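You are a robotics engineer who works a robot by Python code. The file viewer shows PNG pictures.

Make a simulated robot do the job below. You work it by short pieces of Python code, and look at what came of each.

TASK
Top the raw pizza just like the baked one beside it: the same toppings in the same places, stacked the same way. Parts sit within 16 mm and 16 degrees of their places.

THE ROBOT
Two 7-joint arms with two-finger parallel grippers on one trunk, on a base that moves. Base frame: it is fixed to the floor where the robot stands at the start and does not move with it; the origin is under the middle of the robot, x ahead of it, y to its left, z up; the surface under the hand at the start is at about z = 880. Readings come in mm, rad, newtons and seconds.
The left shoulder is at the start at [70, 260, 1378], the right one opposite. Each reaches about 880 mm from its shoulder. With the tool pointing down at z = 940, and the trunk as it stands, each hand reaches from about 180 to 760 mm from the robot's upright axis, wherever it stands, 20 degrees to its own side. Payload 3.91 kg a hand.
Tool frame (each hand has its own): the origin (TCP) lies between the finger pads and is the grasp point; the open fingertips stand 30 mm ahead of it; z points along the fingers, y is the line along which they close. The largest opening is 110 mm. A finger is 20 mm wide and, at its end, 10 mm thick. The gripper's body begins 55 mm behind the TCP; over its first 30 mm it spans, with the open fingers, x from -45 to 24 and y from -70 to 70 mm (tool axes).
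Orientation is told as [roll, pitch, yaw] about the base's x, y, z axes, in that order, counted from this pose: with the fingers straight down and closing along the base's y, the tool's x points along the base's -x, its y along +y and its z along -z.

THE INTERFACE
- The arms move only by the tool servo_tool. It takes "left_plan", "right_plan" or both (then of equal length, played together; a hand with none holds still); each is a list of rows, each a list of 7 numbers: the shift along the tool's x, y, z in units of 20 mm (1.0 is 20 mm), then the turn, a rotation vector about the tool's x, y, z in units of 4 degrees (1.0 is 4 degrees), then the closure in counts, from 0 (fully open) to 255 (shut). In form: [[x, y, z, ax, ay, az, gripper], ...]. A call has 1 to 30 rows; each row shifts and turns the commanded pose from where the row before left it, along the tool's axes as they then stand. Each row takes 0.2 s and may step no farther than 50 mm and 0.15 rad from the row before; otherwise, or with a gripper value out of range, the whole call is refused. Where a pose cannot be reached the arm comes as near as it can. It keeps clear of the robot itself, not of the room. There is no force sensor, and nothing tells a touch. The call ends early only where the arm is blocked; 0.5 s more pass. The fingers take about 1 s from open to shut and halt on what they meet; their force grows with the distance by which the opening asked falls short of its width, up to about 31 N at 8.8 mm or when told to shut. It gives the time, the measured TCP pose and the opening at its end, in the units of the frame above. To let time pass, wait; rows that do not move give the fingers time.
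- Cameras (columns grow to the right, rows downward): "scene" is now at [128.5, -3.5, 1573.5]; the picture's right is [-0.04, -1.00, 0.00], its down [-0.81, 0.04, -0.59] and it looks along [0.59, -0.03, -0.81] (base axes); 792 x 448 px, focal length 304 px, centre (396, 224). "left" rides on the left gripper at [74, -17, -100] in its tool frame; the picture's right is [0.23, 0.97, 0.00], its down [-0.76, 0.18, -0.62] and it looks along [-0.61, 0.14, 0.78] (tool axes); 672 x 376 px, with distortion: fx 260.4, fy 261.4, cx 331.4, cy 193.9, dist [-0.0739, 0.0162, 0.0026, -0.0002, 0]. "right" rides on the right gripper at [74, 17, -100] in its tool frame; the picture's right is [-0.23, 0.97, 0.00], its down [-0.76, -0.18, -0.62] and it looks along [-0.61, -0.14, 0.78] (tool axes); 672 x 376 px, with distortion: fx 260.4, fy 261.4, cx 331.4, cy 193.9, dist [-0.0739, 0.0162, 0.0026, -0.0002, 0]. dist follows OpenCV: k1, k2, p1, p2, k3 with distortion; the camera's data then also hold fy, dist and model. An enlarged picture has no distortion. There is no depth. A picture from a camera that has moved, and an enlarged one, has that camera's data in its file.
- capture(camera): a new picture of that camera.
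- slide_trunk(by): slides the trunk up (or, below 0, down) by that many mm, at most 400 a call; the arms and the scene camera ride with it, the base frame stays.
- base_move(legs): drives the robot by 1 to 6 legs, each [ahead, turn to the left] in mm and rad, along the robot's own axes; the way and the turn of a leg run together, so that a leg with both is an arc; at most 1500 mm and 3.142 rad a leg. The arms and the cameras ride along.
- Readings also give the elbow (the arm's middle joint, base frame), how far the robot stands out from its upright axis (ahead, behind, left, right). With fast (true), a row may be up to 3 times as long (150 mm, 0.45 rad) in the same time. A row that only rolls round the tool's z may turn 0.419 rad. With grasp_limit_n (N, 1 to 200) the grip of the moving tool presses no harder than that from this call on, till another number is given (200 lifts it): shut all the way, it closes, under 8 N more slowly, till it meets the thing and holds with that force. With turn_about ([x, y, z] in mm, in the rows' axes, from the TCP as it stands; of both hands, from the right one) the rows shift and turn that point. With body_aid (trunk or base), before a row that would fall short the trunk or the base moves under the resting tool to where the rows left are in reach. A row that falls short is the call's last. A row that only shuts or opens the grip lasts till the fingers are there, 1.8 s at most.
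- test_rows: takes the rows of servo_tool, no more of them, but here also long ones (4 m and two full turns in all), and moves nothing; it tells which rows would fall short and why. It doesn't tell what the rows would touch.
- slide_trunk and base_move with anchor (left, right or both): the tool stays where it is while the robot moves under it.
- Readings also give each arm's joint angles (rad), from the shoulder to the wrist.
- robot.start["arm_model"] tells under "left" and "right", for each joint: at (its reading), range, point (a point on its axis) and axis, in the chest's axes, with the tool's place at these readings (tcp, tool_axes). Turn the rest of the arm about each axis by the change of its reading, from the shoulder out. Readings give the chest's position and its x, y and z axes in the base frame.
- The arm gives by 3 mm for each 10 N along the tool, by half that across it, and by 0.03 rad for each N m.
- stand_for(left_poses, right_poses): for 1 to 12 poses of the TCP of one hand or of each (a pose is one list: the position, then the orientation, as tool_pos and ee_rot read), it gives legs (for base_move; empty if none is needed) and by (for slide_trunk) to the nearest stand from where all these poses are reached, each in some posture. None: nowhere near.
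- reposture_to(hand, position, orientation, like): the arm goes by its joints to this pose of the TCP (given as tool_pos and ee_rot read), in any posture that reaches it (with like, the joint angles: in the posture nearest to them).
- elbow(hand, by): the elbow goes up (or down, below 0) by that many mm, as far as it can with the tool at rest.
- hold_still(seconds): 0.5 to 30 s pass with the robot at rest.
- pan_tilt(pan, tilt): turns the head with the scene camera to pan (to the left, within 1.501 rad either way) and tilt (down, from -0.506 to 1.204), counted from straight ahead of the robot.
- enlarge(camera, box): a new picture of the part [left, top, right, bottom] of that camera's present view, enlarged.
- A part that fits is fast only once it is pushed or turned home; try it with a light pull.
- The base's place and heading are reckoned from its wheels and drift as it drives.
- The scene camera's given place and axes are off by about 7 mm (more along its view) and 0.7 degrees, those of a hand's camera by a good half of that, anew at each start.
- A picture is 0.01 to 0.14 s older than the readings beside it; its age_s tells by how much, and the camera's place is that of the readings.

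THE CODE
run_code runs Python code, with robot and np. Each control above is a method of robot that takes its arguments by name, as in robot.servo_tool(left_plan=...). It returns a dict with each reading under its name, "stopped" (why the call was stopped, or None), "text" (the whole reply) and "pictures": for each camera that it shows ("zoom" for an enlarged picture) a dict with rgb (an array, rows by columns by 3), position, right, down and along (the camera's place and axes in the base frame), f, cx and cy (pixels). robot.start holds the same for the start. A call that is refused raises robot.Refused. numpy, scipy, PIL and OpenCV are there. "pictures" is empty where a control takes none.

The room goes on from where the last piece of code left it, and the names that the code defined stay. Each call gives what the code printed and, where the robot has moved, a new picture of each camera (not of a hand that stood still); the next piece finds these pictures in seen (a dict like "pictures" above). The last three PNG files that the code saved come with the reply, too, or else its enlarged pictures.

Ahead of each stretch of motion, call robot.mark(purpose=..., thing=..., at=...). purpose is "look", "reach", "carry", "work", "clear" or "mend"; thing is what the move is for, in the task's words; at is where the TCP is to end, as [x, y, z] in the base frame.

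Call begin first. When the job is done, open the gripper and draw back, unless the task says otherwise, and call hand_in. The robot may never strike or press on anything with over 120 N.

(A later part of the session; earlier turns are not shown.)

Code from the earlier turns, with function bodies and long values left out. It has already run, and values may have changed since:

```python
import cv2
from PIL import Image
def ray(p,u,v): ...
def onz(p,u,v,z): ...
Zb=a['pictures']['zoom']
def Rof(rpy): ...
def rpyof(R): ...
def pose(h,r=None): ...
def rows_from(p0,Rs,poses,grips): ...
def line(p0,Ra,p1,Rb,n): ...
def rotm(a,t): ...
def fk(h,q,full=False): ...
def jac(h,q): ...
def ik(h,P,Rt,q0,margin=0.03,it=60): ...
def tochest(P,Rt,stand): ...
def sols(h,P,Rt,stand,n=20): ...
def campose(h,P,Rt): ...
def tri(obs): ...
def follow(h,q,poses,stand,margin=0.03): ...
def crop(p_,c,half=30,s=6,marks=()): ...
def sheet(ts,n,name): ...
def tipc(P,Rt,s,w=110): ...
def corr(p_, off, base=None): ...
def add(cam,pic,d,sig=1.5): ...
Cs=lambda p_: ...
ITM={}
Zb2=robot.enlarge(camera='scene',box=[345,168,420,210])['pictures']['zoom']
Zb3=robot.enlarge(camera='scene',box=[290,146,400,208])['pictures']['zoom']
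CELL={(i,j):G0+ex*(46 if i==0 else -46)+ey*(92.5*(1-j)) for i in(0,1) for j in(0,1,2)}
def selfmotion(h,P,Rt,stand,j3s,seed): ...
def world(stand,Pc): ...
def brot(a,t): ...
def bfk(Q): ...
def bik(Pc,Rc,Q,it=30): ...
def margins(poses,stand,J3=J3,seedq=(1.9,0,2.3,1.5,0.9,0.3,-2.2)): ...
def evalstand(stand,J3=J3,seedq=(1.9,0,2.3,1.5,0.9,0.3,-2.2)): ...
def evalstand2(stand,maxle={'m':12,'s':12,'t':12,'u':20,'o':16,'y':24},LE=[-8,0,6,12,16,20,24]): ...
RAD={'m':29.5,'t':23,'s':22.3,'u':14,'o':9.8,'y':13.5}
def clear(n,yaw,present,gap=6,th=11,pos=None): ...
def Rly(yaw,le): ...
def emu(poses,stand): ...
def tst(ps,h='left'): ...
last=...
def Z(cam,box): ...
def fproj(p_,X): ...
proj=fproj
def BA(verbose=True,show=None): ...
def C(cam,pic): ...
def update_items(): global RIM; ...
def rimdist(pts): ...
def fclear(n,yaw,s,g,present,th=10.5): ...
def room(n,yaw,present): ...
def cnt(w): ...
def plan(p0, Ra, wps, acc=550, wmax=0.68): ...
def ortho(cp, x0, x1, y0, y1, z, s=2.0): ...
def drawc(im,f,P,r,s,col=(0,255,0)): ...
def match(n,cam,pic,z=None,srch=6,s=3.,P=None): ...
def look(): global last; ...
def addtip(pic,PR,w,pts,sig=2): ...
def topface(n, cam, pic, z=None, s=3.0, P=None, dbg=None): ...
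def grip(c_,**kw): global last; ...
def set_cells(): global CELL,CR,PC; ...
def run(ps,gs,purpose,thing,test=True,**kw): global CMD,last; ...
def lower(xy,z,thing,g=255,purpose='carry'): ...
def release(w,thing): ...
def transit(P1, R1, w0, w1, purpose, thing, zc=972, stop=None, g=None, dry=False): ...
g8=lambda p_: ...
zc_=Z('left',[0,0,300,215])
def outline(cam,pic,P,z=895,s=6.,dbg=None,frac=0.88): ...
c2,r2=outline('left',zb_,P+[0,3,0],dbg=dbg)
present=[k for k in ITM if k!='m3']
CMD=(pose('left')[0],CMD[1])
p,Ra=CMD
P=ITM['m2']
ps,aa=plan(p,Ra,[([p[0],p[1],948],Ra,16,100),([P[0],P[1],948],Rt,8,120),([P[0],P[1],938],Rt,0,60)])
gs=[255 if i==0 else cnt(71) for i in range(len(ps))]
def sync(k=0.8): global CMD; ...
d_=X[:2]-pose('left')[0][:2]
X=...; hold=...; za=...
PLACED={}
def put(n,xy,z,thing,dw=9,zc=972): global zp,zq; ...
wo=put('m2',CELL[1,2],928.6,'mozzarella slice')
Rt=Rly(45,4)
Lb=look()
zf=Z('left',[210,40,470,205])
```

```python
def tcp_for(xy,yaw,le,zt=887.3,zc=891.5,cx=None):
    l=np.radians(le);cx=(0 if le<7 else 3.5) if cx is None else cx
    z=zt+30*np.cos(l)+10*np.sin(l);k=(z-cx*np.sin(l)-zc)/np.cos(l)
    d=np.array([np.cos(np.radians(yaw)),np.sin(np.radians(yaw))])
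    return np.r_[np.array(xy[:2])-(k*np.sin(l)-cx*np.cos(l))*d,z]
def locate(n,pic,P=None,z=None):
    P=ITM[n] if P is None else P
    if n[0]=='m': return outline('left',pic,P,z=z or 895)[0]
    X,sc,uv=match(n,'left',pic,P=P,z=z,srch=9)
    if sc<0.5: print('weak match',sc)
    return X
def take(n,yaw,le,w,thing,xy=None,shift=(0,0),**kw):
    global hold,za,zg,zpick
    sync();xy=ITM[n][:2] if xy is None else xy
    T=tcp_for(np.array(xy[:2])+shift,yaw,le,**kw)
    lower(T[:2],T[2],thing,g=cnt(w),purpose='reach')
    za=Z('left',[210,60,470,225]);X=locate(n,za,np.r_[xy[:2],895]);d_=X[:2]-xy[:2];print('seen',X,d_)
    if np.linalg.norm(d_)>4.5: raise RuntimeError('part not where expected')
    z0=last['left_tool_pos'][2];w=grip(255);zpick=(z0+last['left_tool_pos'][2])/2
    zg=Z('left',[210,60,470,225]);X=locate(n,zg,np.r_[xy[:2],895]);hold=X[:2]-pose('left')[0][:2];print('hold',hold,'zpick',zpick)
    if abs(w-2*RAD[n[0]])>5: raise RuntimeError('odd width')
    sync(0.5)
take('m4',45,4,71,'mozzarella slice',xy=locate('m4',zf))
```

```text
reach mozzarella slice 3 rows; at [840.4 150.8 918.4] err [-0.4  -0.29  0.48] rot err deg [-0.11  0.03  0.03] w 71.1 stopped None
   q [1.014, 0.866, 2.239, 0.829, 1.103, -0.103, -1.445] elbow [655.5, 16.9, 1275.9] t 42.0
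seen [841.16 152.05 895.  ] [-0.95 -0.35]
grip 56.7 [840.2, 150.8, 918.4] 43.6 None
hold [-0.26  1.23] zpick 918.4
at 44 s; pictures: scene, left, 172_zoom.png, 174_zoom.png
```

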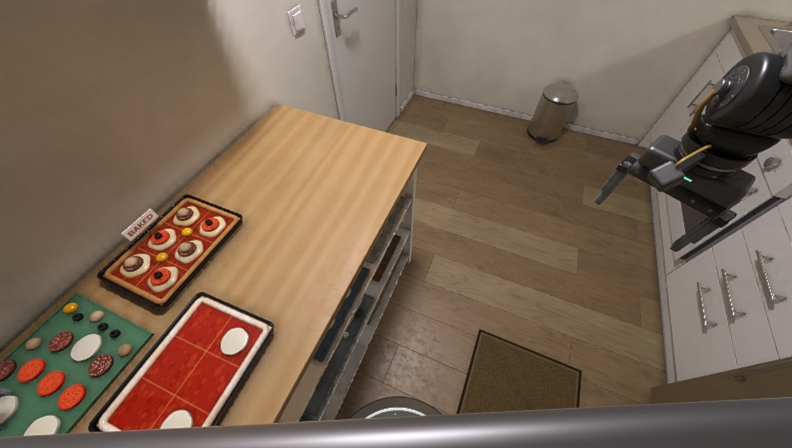

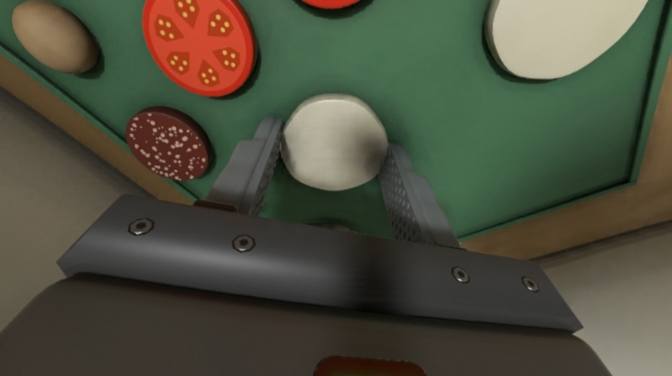

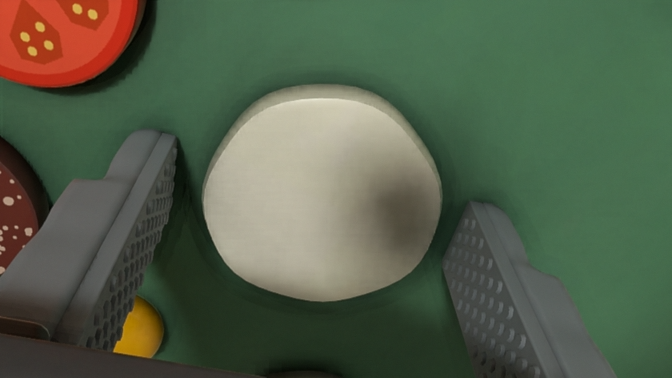

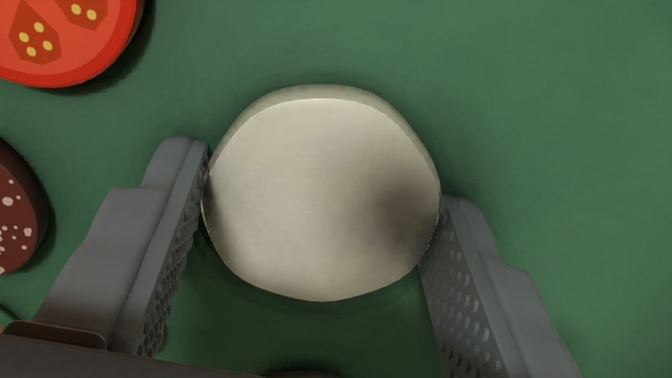

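```python
wo=put('m4',CELL[0,0],zpick+10.6,'mozzarella slice')
print(outline('left',zp,CELL[0,0],z=906)[0],outline('left',zq,CELL[0,0],z=906)[0],CELL[0,0])
ITM['m1'][:2]=outline('left',zc_,ITM['m1'])[0][:2];print(ITM['m1'],outline('scene',Zb3,ITM['m1'])[0])
STAND=(34.5,-0.5,-1.125,1415.5)
def probe(n,yaw,le,dest,zd=930,**kw):
    Rt=Rly(yaw,le);T=tcp_for(ITM[n],yaw,le,**kw);D=np.r_[np.array(dest)+T[:2]-ITM[n][:2],zd];p,Ra=CMD
    ps=[([p[0],p[1],972],Ra),((p+T)/2*[1,1,0]+[0,0,972],Rt),([*T[:2],972],Rt),(T,Rt),([*T[:2],972],Rt),([*D[:2],972],Rt),(D,Rt),([*D[:2],972],Rt)]
    ps=[(np.array(a_,float),b_) for a_,b_ in ps]
    m,Q=margins([(T,Rt),(D,Rt)],STAND)
    print(n,yaw,le,'room',np.round(room(n,yaw,present),1),'margin',m,'j4,j7',Q[:,3],Q[:,6],robot.test_rows(left_plan=rows_from(*CMD,ps,[0]*len(ps)))['text'][:110])
for yaw,le in [(0,12),(30,14),(40,14),(40,17),(45,17),(45,20)]: probe('m1',yaw,le,CELL[0,1])
```

```text
carry mozzarella slice 13 rows; at [583.   31.1 927.7] err [ 0.9  -1.18 -1.3 ] rot err deg [-0.03  0.03  0.09] w 56.6 stopped None
   q [1.176, 0.197, 2.196, 2.042, 1.182, -0.609, -1.885] elbow [530.8, -206.0, 1258.0] t 46.6
grip 65.5 [582.5, 31.5, 927.7] 47.2 None
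[584.47  32.93 906.  ] [584.69  32.97 906.  ] [581.84  33.51]
[895.94 227.82 896.  ] [896.27 227.68 895.  ]
m1 0 12 room [2.6 3.  8. ] margin [0.2 0.3] j4,j7 [0.55 2.08] [-1.23 -2.3 ] every row is in reach
m1 30 14 room [3. 3. 8.] margin [0.2  0.27] j4,j7 [0.55 2.06] [-0.84 -1.64] every row is in reach
m1 40 14 room [4.6 5.  8. ] margin [0.13 0.27] j4,j7 [0.48 2.04] [-0.67 -1.46] every row is in reach
m1 40 17 room [4.6 5.  8. ] margin [0.27 0.24] j4,j7 [0.63 2.05] [-1.4  -1.38] every row is in reach
m1 45 17 room [5.9 6.  8. ] margin [0.24 0.25] j4,j7 [0.59 2.04] [-1.29 -1.29] every row is in reach
m1 45 20 room [5.9 6.  8. ] margin [0.34 0.2 ] j4,j7 [0.69 2.04] [-1.22 -1.21] every row is in reach
at 47 s; pictures: scene, left, 178_zoom.png, 180_zoom.png
```

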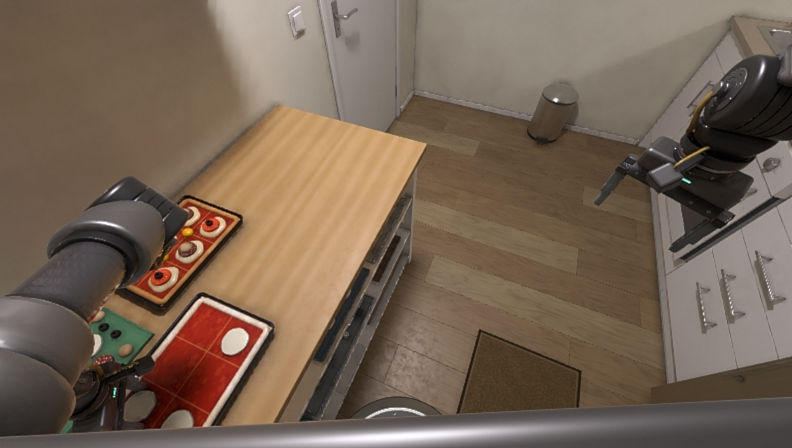

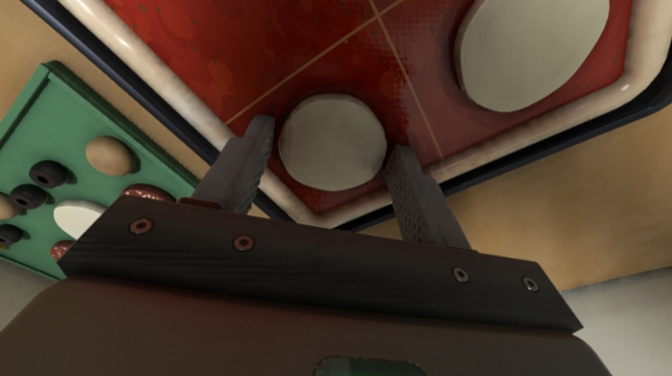

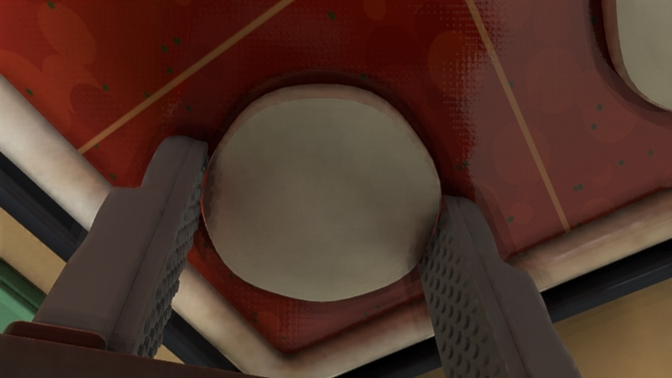

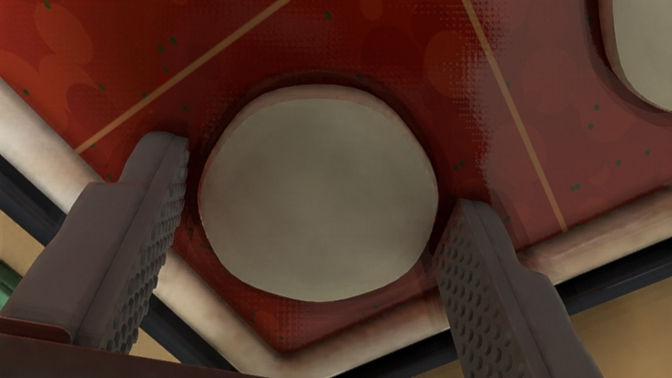

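```python
def approach(n,yaw,le,w,thing,zc=972,up=28,shift=(0,0),**kw):
    global Lb,zf
    T=tcp_for(ITM[n][:2]+shift,yaw,le,**kw)
    sync(0.4)
    transit(T,Rly(yaw,le),wo,w,'reach',thing,stop=T[2]+up,zc=zc)
    Lb=look();zf=Z('left',[190,30,490,218])
def footprint(n,xy,yaw,le,w,pic=None,z=891,**kw):
    pic=pic or zf;T=tcp_for(xy,yaw,le,**kw);Rt=Rly(yaw,le)
    im,f,g=ortho(C('left',pic),xy[0]-65,xy[0]+65,xy[1]-65,xy[1]+65,z,5)
    im=np.clip((im/255.)**0.7*255,0,255).astype(np.uint8)
    for s in(1,-1):
        cs=[f(T+Rt@np.array([x,s*y,30])) for x,y in[(10,w/2),(10,w/2+10.5),(-10,w/2+10.5),(-10,w/2)]]
        cv2.polylines(im,[np.int32(cs)],True,(255,0,255),1)
    drawc(im,f,xy,RAD[n[0]],5);Image.fromarray(im).save('o.png')
approach('m1',42,15,67,'mozzarella slice')
X=locate('m1',zf);print(X);footprint('m1',X[:2],42,15,67)
```

```text
reach mozzarella slice 13 rows; at [894.1 223.7 947.2] err [ 0.91 -1.64  0.33] rot err deg [ 0.13 -0.06  0.07] w 66.9 stopped None
   q [0.929, 0.977, 2.234, 0.667, 0.974, -0.091, -1.424] elbow [653.5, 63.1, 1287.0] t 50.3
[896.33 227.95 895.  ]
at 50 s; pictures: scene, left, o.png
```

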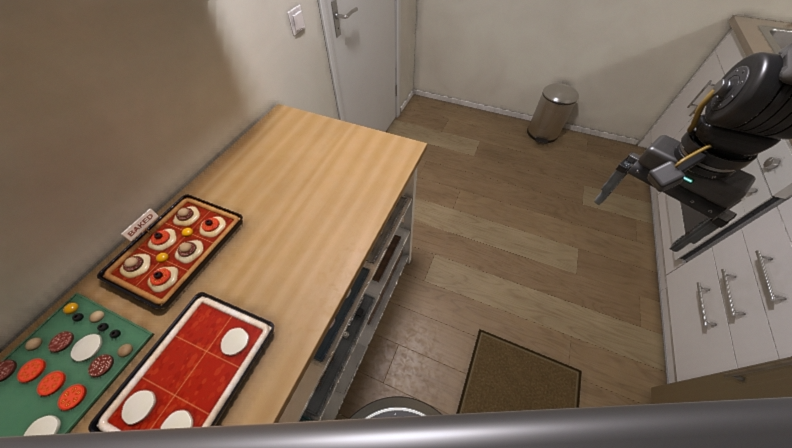

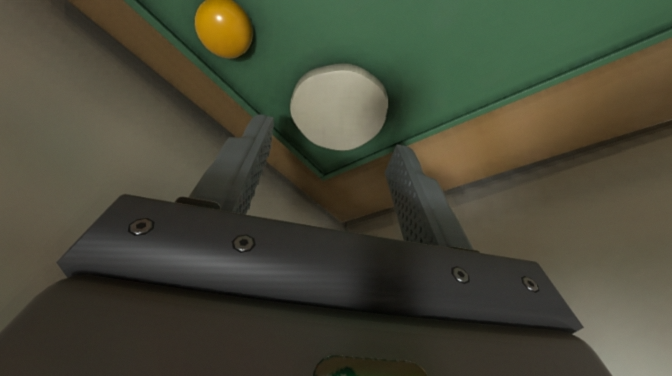

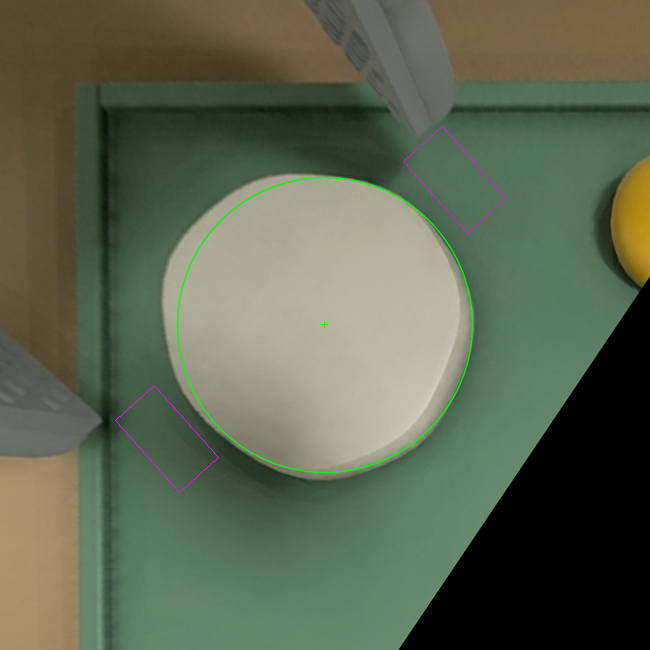

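```python
take('m1',42,15,67,'mozzarella slice',xy=X,shift=(-0.5,-0.5))
```

```text
reach mozzarella slice 3 rows; at [891.3 226.3 919.6] err [-1.78  1.33  0.73] rot err deg [ 0.04 -0.21  0.08] w 66.6 stopped None
   q [0.757, 0.988, 2.293, 0.48, 0.946, -0.112, -1.265] elbow [645.4, 85.8, 1264.3] t 51.3
seen [896.92 227.05 895.  ] [ 0.58 -0.9 ]
grip 57.0 [891.3, 226.2, 919.6] 52.5 None
hold [4.42 1.64] zpick 919.6
at 53 s; pictures: scene, left, 195_zoom.png, 197_zoom.png
```

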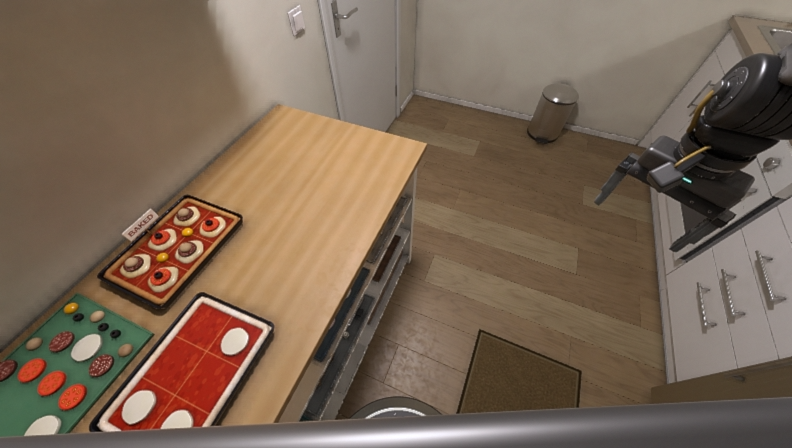

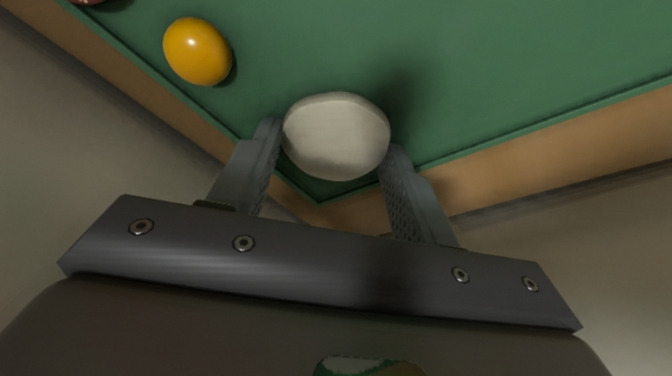

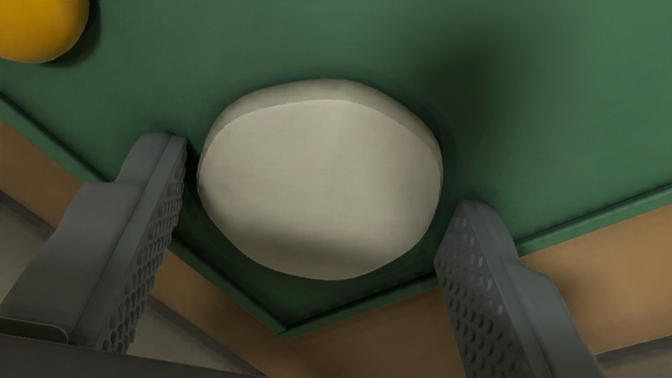

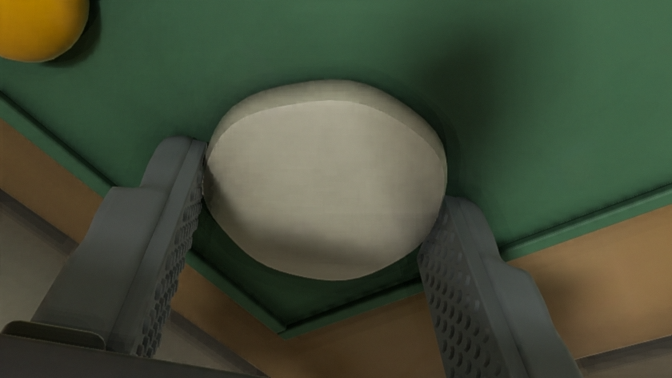

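```python
wo=put('m1',CELL[0,1],zpick+10.6,'mozzarella slice')
print(outline('left',zp,CELL[0,1],z=906)[0],outline('left',zq,CELL[0,1],z=906)[0],CELL[0,1])
RIM=np.array([onz(C('scene',Zb),*uv,890) for uv in [(131,79),(711,64),(743,381),(67,402)]])[:,:2];print(RIM)
ITM['m5'][:2]=outline('scene',Zb3,ITM['m5'])[0][:2];ITM['m6'][:2]=outline('scene',Zb2,ITM['m6'])[0][:2];print(ITM['m5'],ITM['m6'],ITM['t3'])
for y in (25,35,45): probe('t3',y,0,CELL[1,0],936)
approach('t3',38,0,57,'tomato slice')
X=locate('t3',zf);print(X);footprint('t3',X[:2],38,0,57)
```

```text
carry mozzarella slice 16 rows; at [579.3 -54.6 929.3] err [-0.35  1.51 -0.9 ] rot err deg [ 0.04 -0.21  0.03] w 57.0 stopped None
   q [1.101, -0.271, 1.948, 2.026, 1.0, -0.574, -1.295] elbow [371.6, -275.4, 1238.4] t 56.2
grip 65.6 [577.6, -53.8, 930.4] 56.8 None
[581.33 -53.52 906.  ] [582.44 -53.96 906.  ] [584.07 -54.46]
[[939.26 271.71]
 [939.5  -76.82]
 [691.15 -78.09]
 [689.85 270.34]]
[728.58 141.8  896.  ] [795.55  -1.75 896.  ] [731.27  76.27 895.5 ]
t3 25 0 room [0.7 1.  4.5] margin [0.29 0.17] j4,j7 [1.45 2.29] [-2.05 -2.58] every row is in reach
t3 35 0 room [2.3 2.5 7.5] margin [0.29 0.17] j4,j7 [1.45 2.29] [-1.87 -2.41] every row is in reach
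t3 45 0 room [5.8 6.  8. ] margin [0.29 0.17] j4,j7 [1.45 2.29] [-1.7  -2.23] every row is in reach
reach tomato slice 9 rows; at [732.9  75.4 943.1] err [ 1.63 -0.87 -2.2 ] rot err deg [-0.05 -0.04 -0.3 ] w 57.2 stopped None
   q [1.239, 0.565, 2.131, 1.513, 1.178, -0.258, -1.894] elbow [622.2, -109.1, 1299.9] t 59.1
[732.66  76.06 895.5 ]
at 59 s; pictures: scene, left, o.png
```

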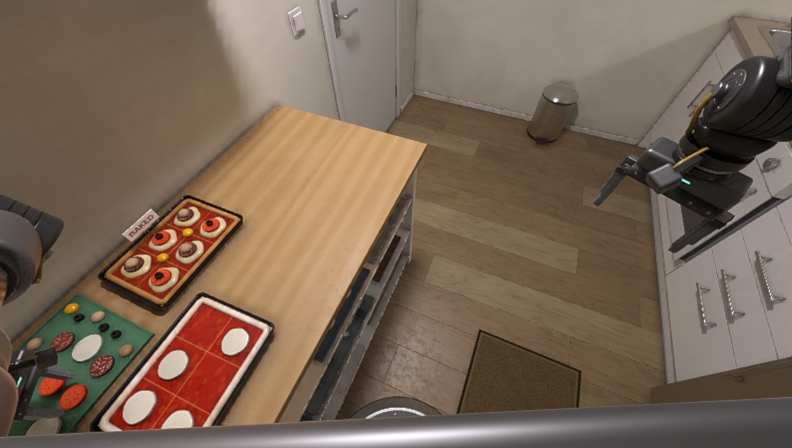

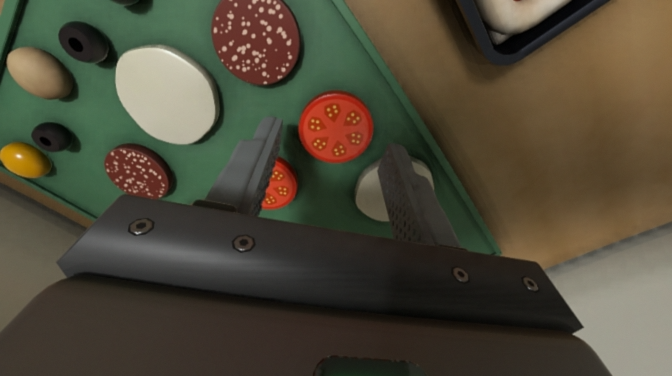

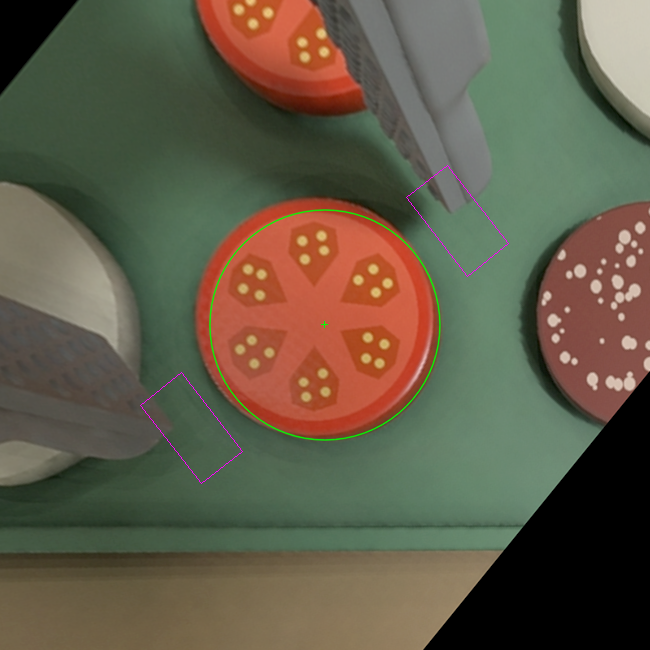

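```python
def lower(xy,z,thing,g=255,purpose='carry',R1=None):
    p,Rt=CMD;R1=Rt if R1 is None else R1
    ps,aa=plan(p,Rt,[([xy[0],xy[1],max(z+10,(p[2]+z)/2)],R1,5,80),([xy[0],xy[1],z],R1,0,45)])
    return run(ps,[g]*len(ps),purpose,thing)
def take(n,yaw,le,w,thing,xy=None,shift=(0,0),**kw):
    global hold,za,zg,zpick
    sync(0.6);xy=ITM[n][:2] if xy is None else xy
    T=tcp_for(np.array(xy[:2])+shift,yaw,le,**kw)
    lower(T[:2],T[2],thing,g=cnt(w),purpose='reach',R1=Rly(yaw,le))
    za=Z('left',[210,60,470,225]);X=locate(n,za,np.r_[xy[:2],895]);d_=X[:2]-xy[:2];print('seen',X,d_)
    if np.linalg.norm(d_)>4.5: raise RuntimeError('part not where expected')
    z0=last['left_tool_pos'][2];w=grip(255);zpick=(z0+last['left_tool_pos'][2])/2
    zg=Z('left',[210,60,470,225]);X=locate(n,zg,np.r_[xy[:2],895]);hold=X[:2]-pose('left')[0][:2];print('hold',hold,'zpick',zpick)
    if abs(w-2*RAD[n[0]])>5: raise RuntimeError('odd width')
    sync(0.5)
take('t3',45,0,57,'tomato slice',xy=X,shift=(0,-0.3))
```

```text
reach tomato slice 3 rows; at [733.6  75.3 918.2] err [ 0.94 -0.46  0.9 ] rot err deg [-0.   -0.08 -0.14] w 56.7 stopped None
   q [1.196, 0.574, 2.203, 1.445, 1.115, -0.26, -1.724] elbow [620.3, -103.5, 1288.0] t 60.2
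seen [731.58  75.32 895.5 ] [-1.07 -0.74]
grip 45.3 [733.0, 75.6, 917.6] 61.6 None
hold [-0.42 -0.19] zpick 917.9000000000001
at 62 s; pictures: scene, left, 214_zoom.png, 216_zoom.png
```

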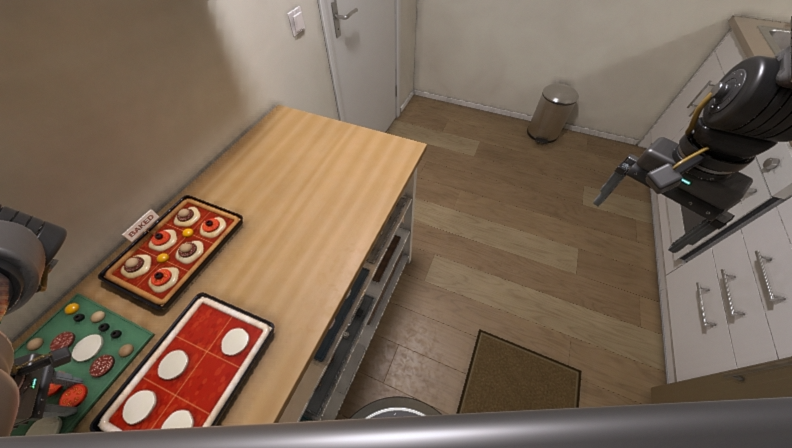

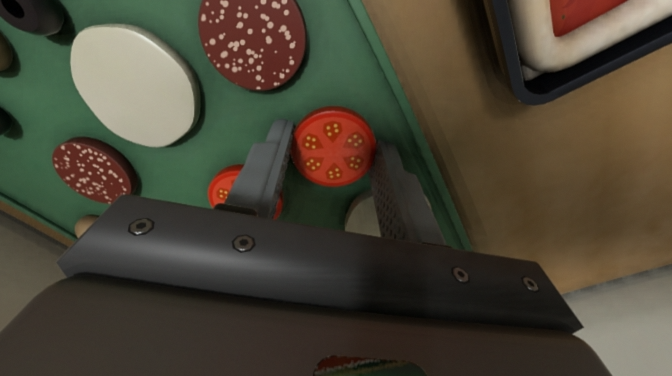

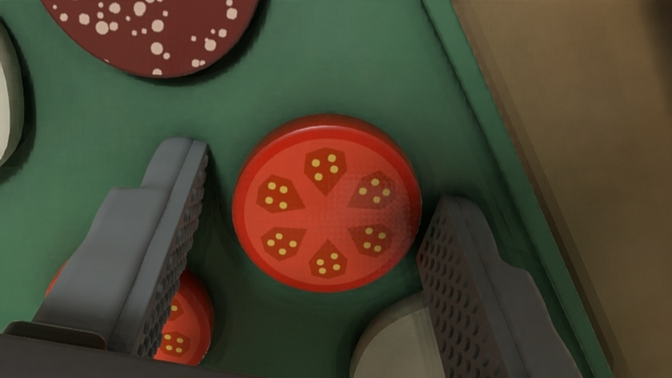

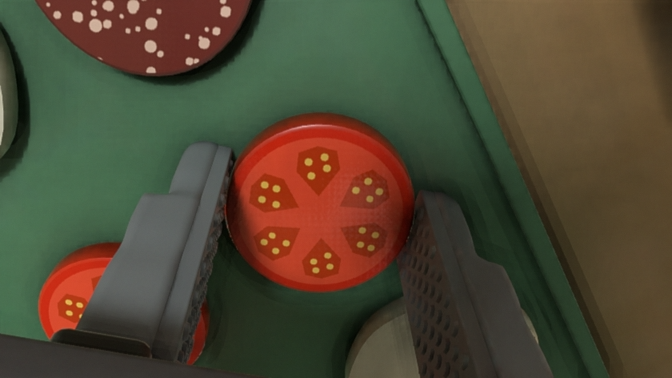

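```python
def elev(cam,pic,P,s=10,hw=18,z0=880,z1=915,fwd=0):
    # picture on the upright plane through P (moved fwd towards the camera) that faces the camera
    cp=C(cam,pic);d=cp['position'][:2]-P[:2];d/=np.linalg.norm(d);r=np.array([-d[1],d[0],0]);Q=np.r_[P[:2]+d*fwd,0]
    a_=(np.arange(2*hw*s)+.5)/s-hw;z=z1-(np.arange((z1-z0)*s)+.5)/s
    X=Q+a_[None,:,None]*r+z[:,None,None]*np.array([0,0,1.]);uv=proj(cp,X).astype(np.float32)
    im=cv2.remap(cp['rgb'],uv[...,0],uv[...,1],cv2.INTER_CUBIC);im=np.clip((im/255.)**0.65*255,0,255).astype(np.uint8)
    for zz in range(z0,z1,1):
        v=int((z1-zz)*s);cv2.line(im,(0,v),(20 if zz%5==0 else 8,v),(0,255,255),1)
        if zz%5==0: cv2.putText(im,str(zz),(22,v+4),0,0.4,(0,255,255),1)
    return im
ts=[elev('scene',Zb2,ITM['m6'],fwd=28.5,hw=15),elev('scene',Zb2,ITM['t3'],fwd=23,hw=15),elev('scene',Zb2,ITM['s3'],fwd=22.3,hw=15),elev('left',Lb,ITM['m6'],fwd=28.5,hw=15)]
sheet(ts,4,'o.png')
zo=Z('left',[0,0,200,200])
```

```text
at 62 s; pictures: o.png
```

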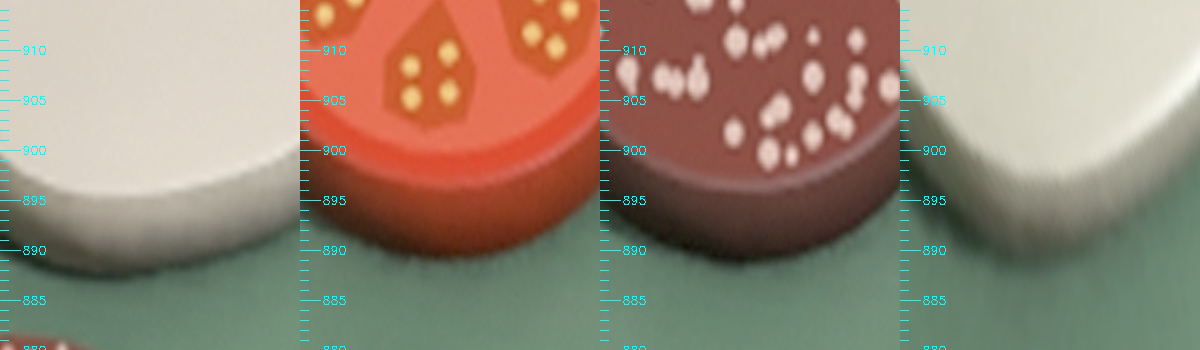

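```python
wo=put('t3',CELL[1,0],zpick+18.8,'tomato slice')
print(locate('t3',zp,CELL[1,0],913),locate('t3',zq,CELL[1,0],913),CELL[1,0])
for y in (0,10,20): probe('m5',y,0,CELL[1,1])
approach('m5',5,0,70,'mozzarella slice')
X=locate('m5',zf);print(X);footprint('m5',X[:2],5,0,70)
Image.fromarray(np.hstack([zp['rgb'],zq['rgb']])).save('p.png')
```

```text
carry tomato slice 12 rows; at [487.   31.6 936.8] err [-0.29  0.31  0.1 ] rot err deg [ 0.12 -0.12 -0.08] w 45.1 stopped None
   q [1.192, 0.26, 2.423, 2.292, 1.227, -0.759, -2.238] elbow [542.6, -195.7, 1261.4] t 64.4
grip 54.2 [486.7, 31.6, 936.8] 65.0 None
[487.59  32.87 913.  ] [487.42  33.16 913.  ] [486.87  31.1 ]
m5 0 0 room [8. 8. 8.] margin [0.27 0.27] j4,j7 [1.44 2.21] [-2.68 -2.5 ] every row is in reach
m5 10 0 room [8. 8. 8.] margin [0.27 0.27] j4,j7 [1.44 2.21] [-2.5  -2.33] every row is in reach
m5 20 0 room [8. 8. 8.] margin [0.27 0.27] j4,j7 [1.44 2.21] [-2.33 -2.15] every row is in reach
reach mozzarella slice 11 rows; at [728.6 142.8 943.3] err [ 0.02  1.   -2.  ] rot err deg [0.08 0.35 0.04] w 70.2 stopped None
   q [1.18, 0.702, 2.161, 1.492, 1.22, -0.264, -2.592] elbow [641.3, -58.9, 1294.2] t 67.6
[729.08 140.83 895.  ]
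at 68 s; pictures: scene, left, o.png, p.png
```

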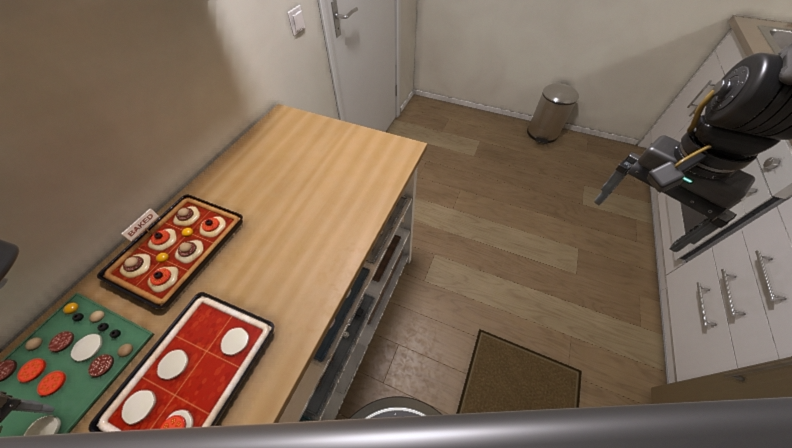

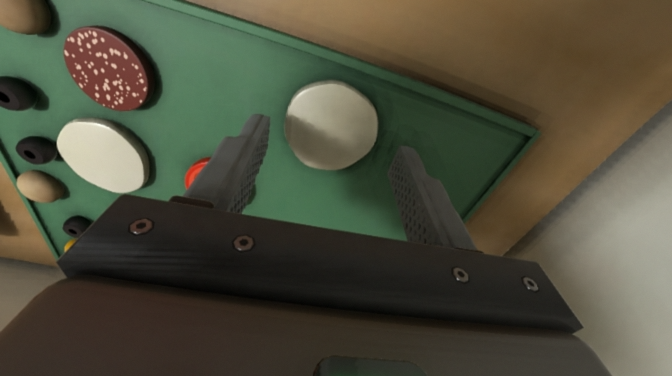

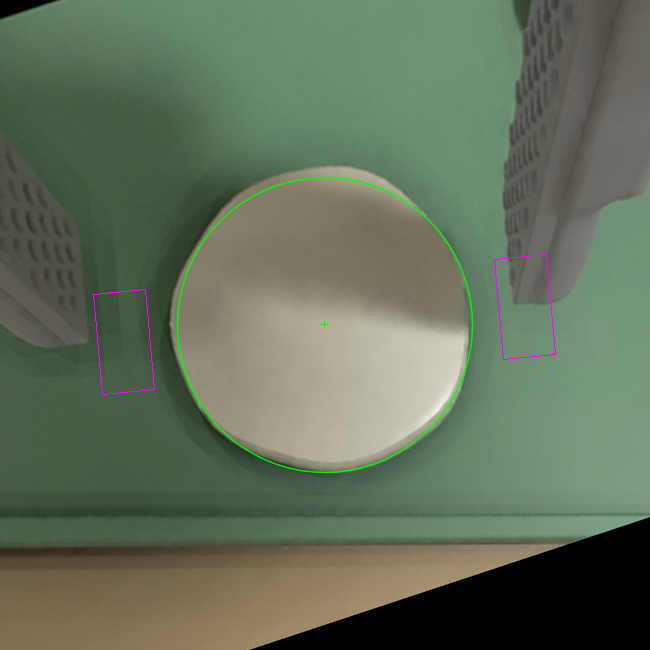

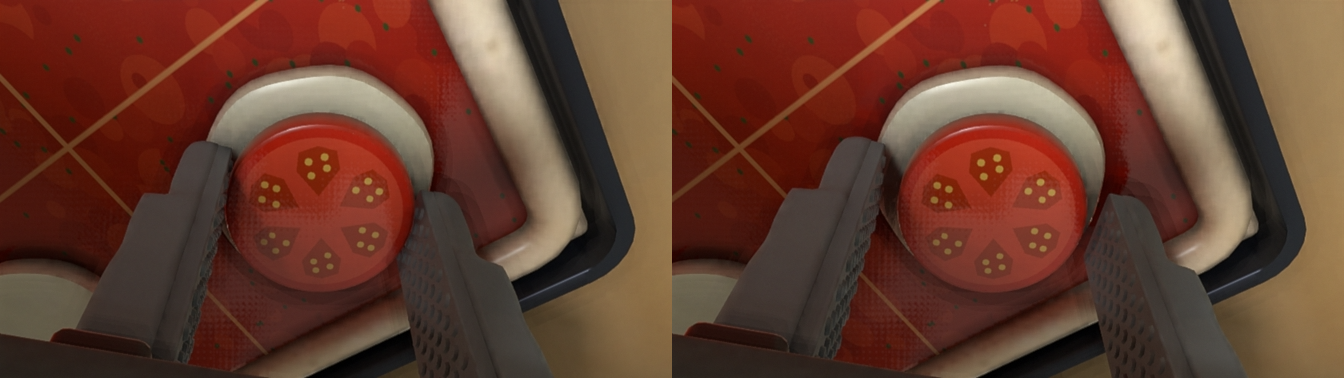

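```python
take('m5',5,0,70,'mozzarella slice',xy=(X+ITM['m5'])/2)
wo=put('m5',CELL[1,1],zpick+10.6,'mozzarella slice')
print(outline('left',zp,CELL[1,1],z=906)[0],outline('left',zq,CELL[1,1],z=906)[0],CELL[1,1])
for y in (15,22,30): probe('s3',y,0,CELL[1,1],936)
approach('s3',22,0,56,'salami slice')
X=locate('s3',zf);print(X);footprint('s3',X[:2],22,0,56)
Image.fromarray(np.hstack([zp['rgb'],zq['rgb']])).save('p.png')
```

```text
reach mozzarella slice 3 rows; at [728.4 141.9 917.9] err [-0.43  0.59  0.6 ] rot err deg [0.09 0.24 0.04] w 70.1 stopped None
   q [1.119, 0.698, 2.227, 1.419, 1.171, -0.281, -2.532] elbow [638.6, -54.8, 1279.2] t 68.6
seen [729.04 141.39 895.  ] [0.21 0.08]
grip 56.7 [728.6, 141.6, 918.0] 70.1 None
hold [ 0.49 -0.44] zpick 917.95
carry mozzarella slice 14 rows; at [489.  -56.6 928.5] err [ 0.4  -0.18 -0.05] rot err deg [ 0.06 -0.05  0.04] w 56.7 stopped None
   q [1.25, -0.112, 2.286, 2.197, 1.112, -0.688, -2.398] elbow [433.6, -275.2, 1280.8] t 73.4
grip 65.7 [488.8, -56.7, 928.1] 74.0 None
[484.72 -56.74 906.  ] [483.91 -56.65 906.  ] [489.1  -56.87]
s3 15 0 room [8. 8. 8.] margin [0.36 0.27] j4,j7 [1.46 2.23] [-2.11 -2.26] every row is in reach
s3 22 0 room [8. 8. 8.] margin [0.36 0.27] j4,j7 [1.46 2.23] [-1.99 -2.14] every row is in reach
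s3 30 0 room [8. 8. 8.] margin [0.36 0.27] j4,j7 [1.46 2.23] [-1.85 -2.  ] every row is in reach
reach salami slice 11 rows; at [730.6  12.  946. ] err [-1.1   0.66  0.7 ] rot err deg [ 0.03 -0.23  0.06] w 55.6 stopped None
   q [1.306, 0.438, 2.114, 1.541, 1.133, -0.229, -2.058] elbow [602.0, -156.7, 1312.9] t 76.7
[732.44  10.86 895.5 ]
at 77 s; pictures: scene, left, o.png, p.png
```

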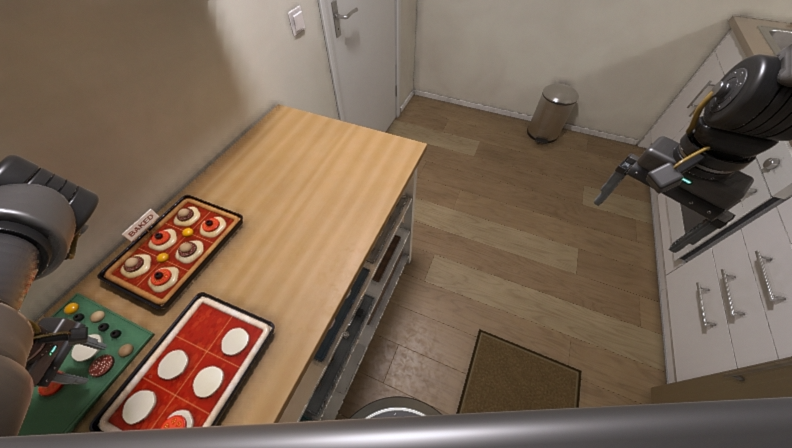

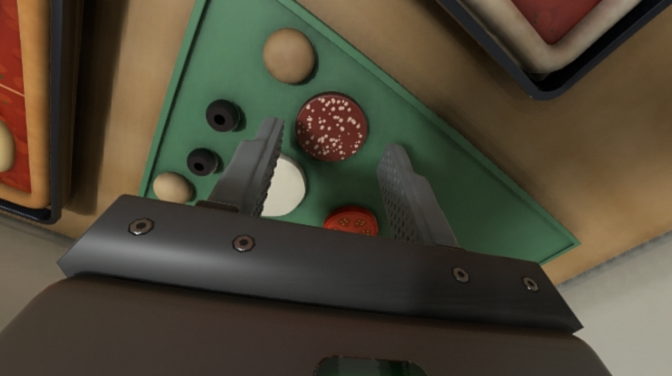

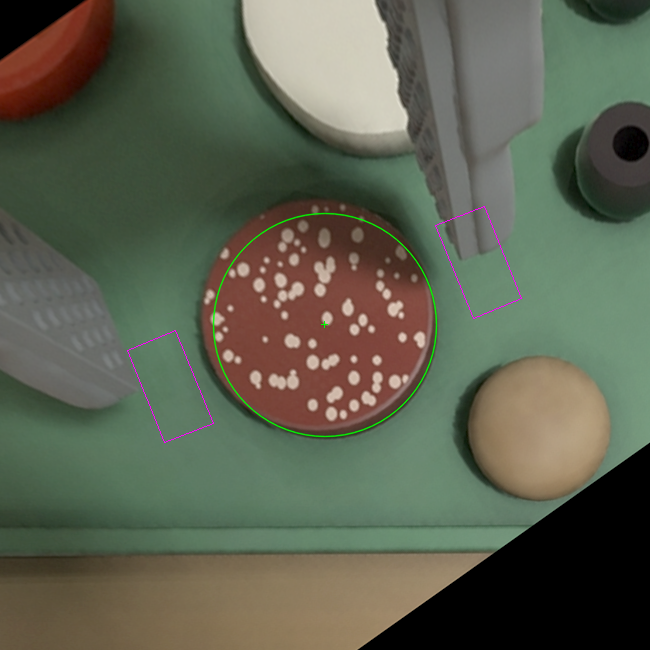

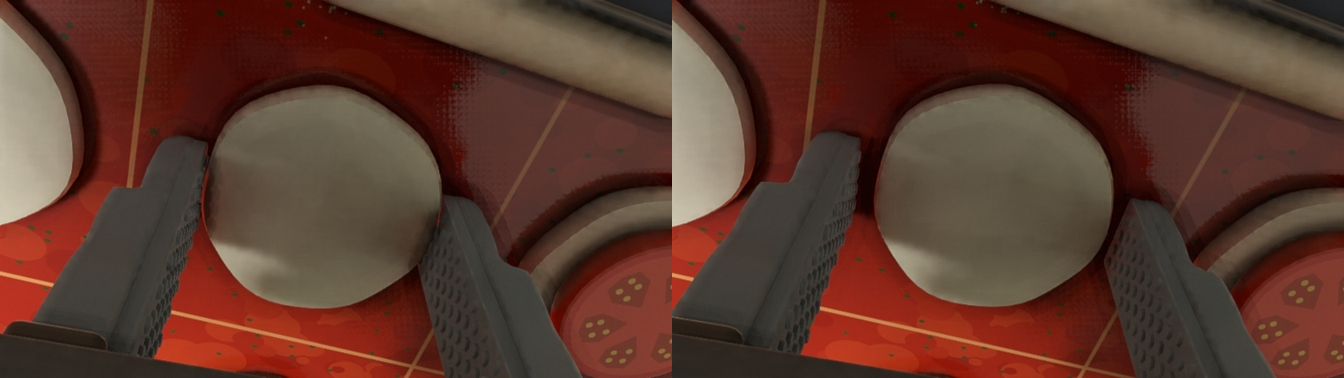

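```python
take('s3',22,0,56,'salami slice',xy=X)
wo=put('s3',CELL[1,1],zpick+18.8,'salami slice')
print(locate('s3',zp,CELL[1,1],913),locate('s3',zq,CELL[1,1],913),CELL[1,1])
for y in (40,48,55): probe('m6',y,0,CELL[0,2])
approach('m6',48,0,69,'mozzarella slice')
X=locate('m6',zf);print(X,ITM['m6']);footprint('m6',X[:2],48,0,69)
Image.fromarray(np.hstack([zp['rgb'],zq['rgb']])).save('p.png')
```

```text
reach salami slice 3 rows; at [732.2   9.7 917.8] err [-0.24 -1.16  0.5 ] rot err deg [-0.01 -0.13  0.06] w 55.6 stopped None
   q [1.246, 0.443, 2.164, 1.459, 1.091, -0.244, -1.993] elbow [595.0, -148.4, 1293.8] t 77.7
seen [731.7  10.4 895.5] [-0.74 -0.46]
grip 44.2 [732.3, 9.5, 917.8] 79.1 None
hold [ 0.06 -0.38] zpick 917.8
carry salami slice 12 rows; at [488.3 -56.2 937. ] err [-0.73  0.29  0.4 ] rot err deg [-0.01 -0.13  0.06] w 44.2 stopped None
   q [1.246, -0.122, 2.25, 2.225, 1.168, -0.684, -2.135] elbow [432.2, -274.3, 1275.9] t 81.9
grip 53.3 [489.4, -56.8, 936.5] 82.5 None
[490.18 -57.29 913.  ] [490.86 -58.43 913.  ] [489.1  -56.87]
m6 40 0 room [5.6 8.  7.5] margin [0.37 0.29] j4,j7 [1.13 1.85] [-1.49 -1.45] every row is in reach
m6 48 0 room [8. 8. 8.] margin [0.37 0.29] j4,j7 [1.13 1.85] [-1.35 -1.31] every row is in reach
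m6 55 0 room [8. 8. 8.] margin [0.37 0.29] j4,j7 [1.13 1.85] [-1.23 -1.19] every row is in reach
reach mozzarella slice 12 rows; at [795.2  -3.8 944.4] err [-0.35 -2.05 -0.9 ] rot err deg [ 0.28  0.05 -0.16] w 69.3 stopped None
   q [1.293, 0.548, 2.128, 1.203, 1.105, -0.075, -1.41] elbow [621.8, -119.9, 1318.5] t 85.4
[796.38  -1.18 895.  ] [795.55  -1.75 896.  ]
at 85 s; pictures: scene, left, o.png, p.png
```

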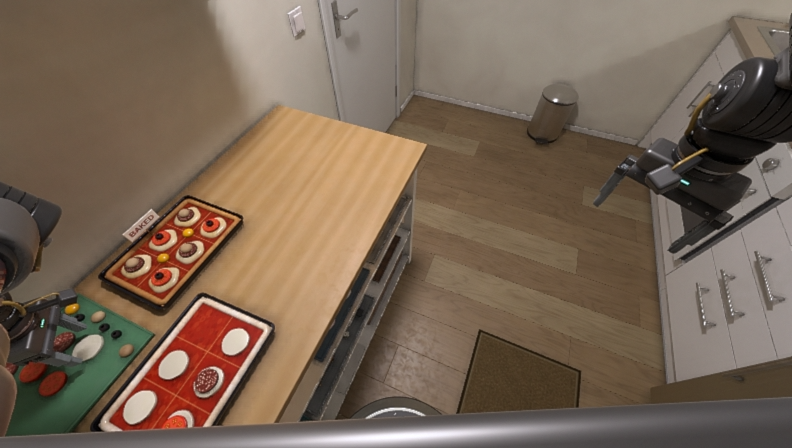

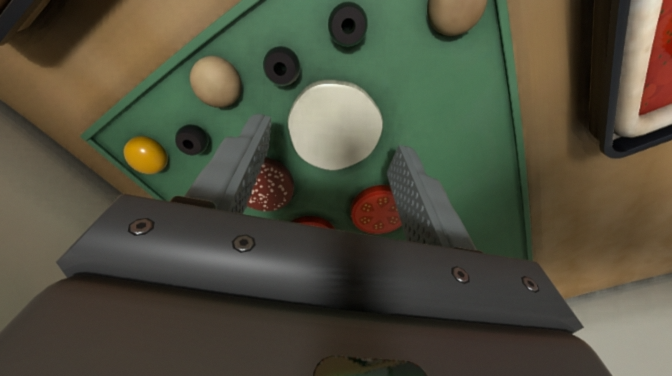

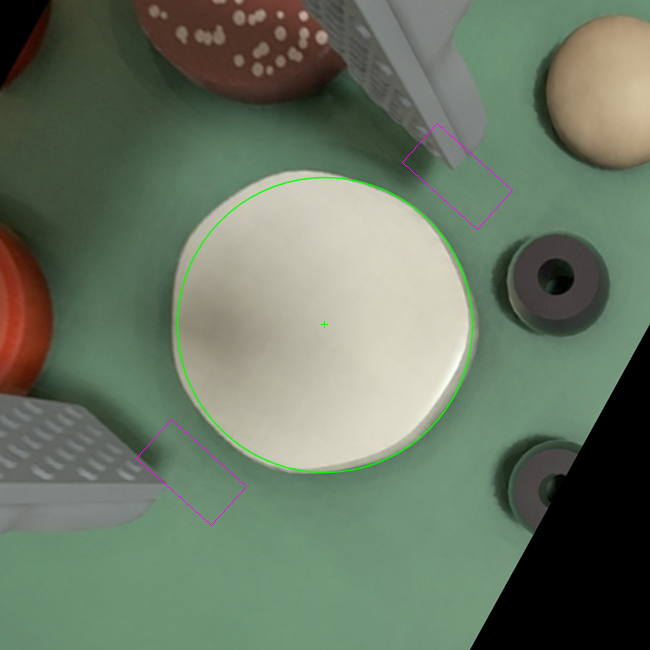

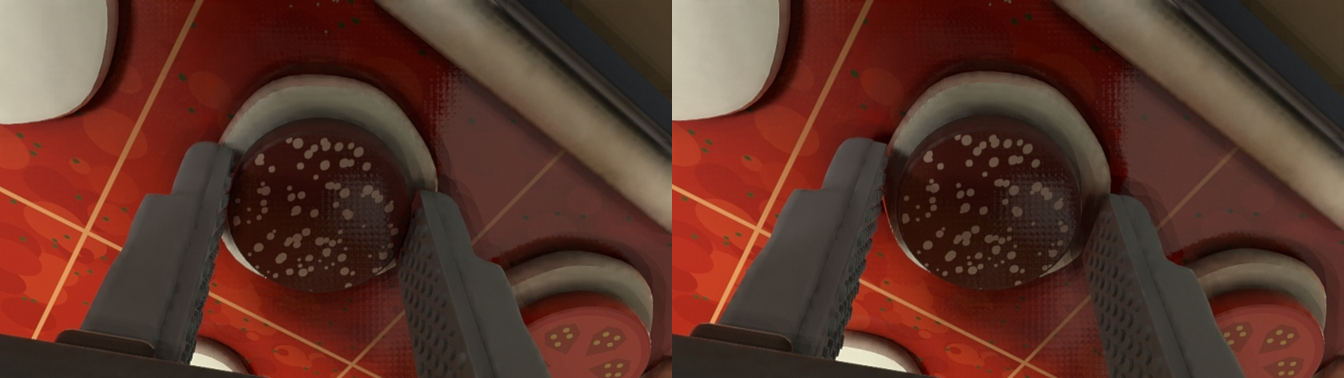

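```python
zm6=zf;Lm6=Lb
take('m6',48,0,69,'mozzarella slice',xy=X)
wo=put('m6',CELL[0,2],zpick+10.6,'mozzarella slice')
for y in (20,30,40): probe('t2',y,0,CELL[1,2],936)
approach('t2',30,0,58,'tomato slice')
X=locate('t2',zf);print(X,ITM['t2']);footprint('t2',X[:2],30,0,58)
Image.fromarray(np.hstack([zp['rgb'],zq['rgb']])).save('p.png')
```

```text
reach mozzarella slice 3 rows; at [796.    0.6 917.9] err [-0.38  1.78  0.6 ] rot err deg [ 0.24  0.01 -0.16] w 69.4 stopped None
   q [1.227, 0.565, 2.18, 1.121, 1.07, -0.084, -1.365] elbow [621.4, -107.6, 1297.7] t 86.5
seen [794.93  -2.86 895.  ] [-1.45 -1.69]
grip 57.1 [796.2, 0.1, 917.8] 88.0 None
hold [-1.71 -2.51] zpick 917.8499999999999
carry mozzarella slice 12 rows; at [ 587.  -138.6  930.4] err [-1.    1.33  1.95] rot err deg [ 0.09 -0.16 -0.04] w 57.1 stopped None
   q [1.356, -0.094, 2.175, 1.852, 1.014, -0.368, -1.326] elbow [446.5, -287.6, 1316.3] t 90.9
grip 65.8 [587.0, -138.8, 930.3] 91.5 None
t2 20 0 room [8. 8. 8.] margin [0.31 0.17] j4,j7 [1.11 2.09] [-1.94 -1.81] every row is in reach
t2 30 0 room [8. 8. 8.] margin [0.31 0.17] j4,j7 [1.11 2.09] [-1.76 -1.64] every row is in reach
t2 40 0 room [8. 8. 8.] margin [0.31 0.17] j4,j7 [1.11 2.09] [-1.59 -1.46] every row is in reach
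reach tomato slice 12 rows; at [795.6  78.1 945.3] err [-0.94  1.02  0.  ] rot err deg [-0.05 -0.03 -0.15] w 59.3 stopped None
   q [1.208, 0.67, 2.107, 1.199, 1.189, -0.155, -1.841] elbow [642.1, -69.0, 1305.0] t 94.7
[796.88  76.82 895.5 ] [796.54  77.08 895.5 ]
at 95 s; pictures: scene, left, o.png, p.png
```

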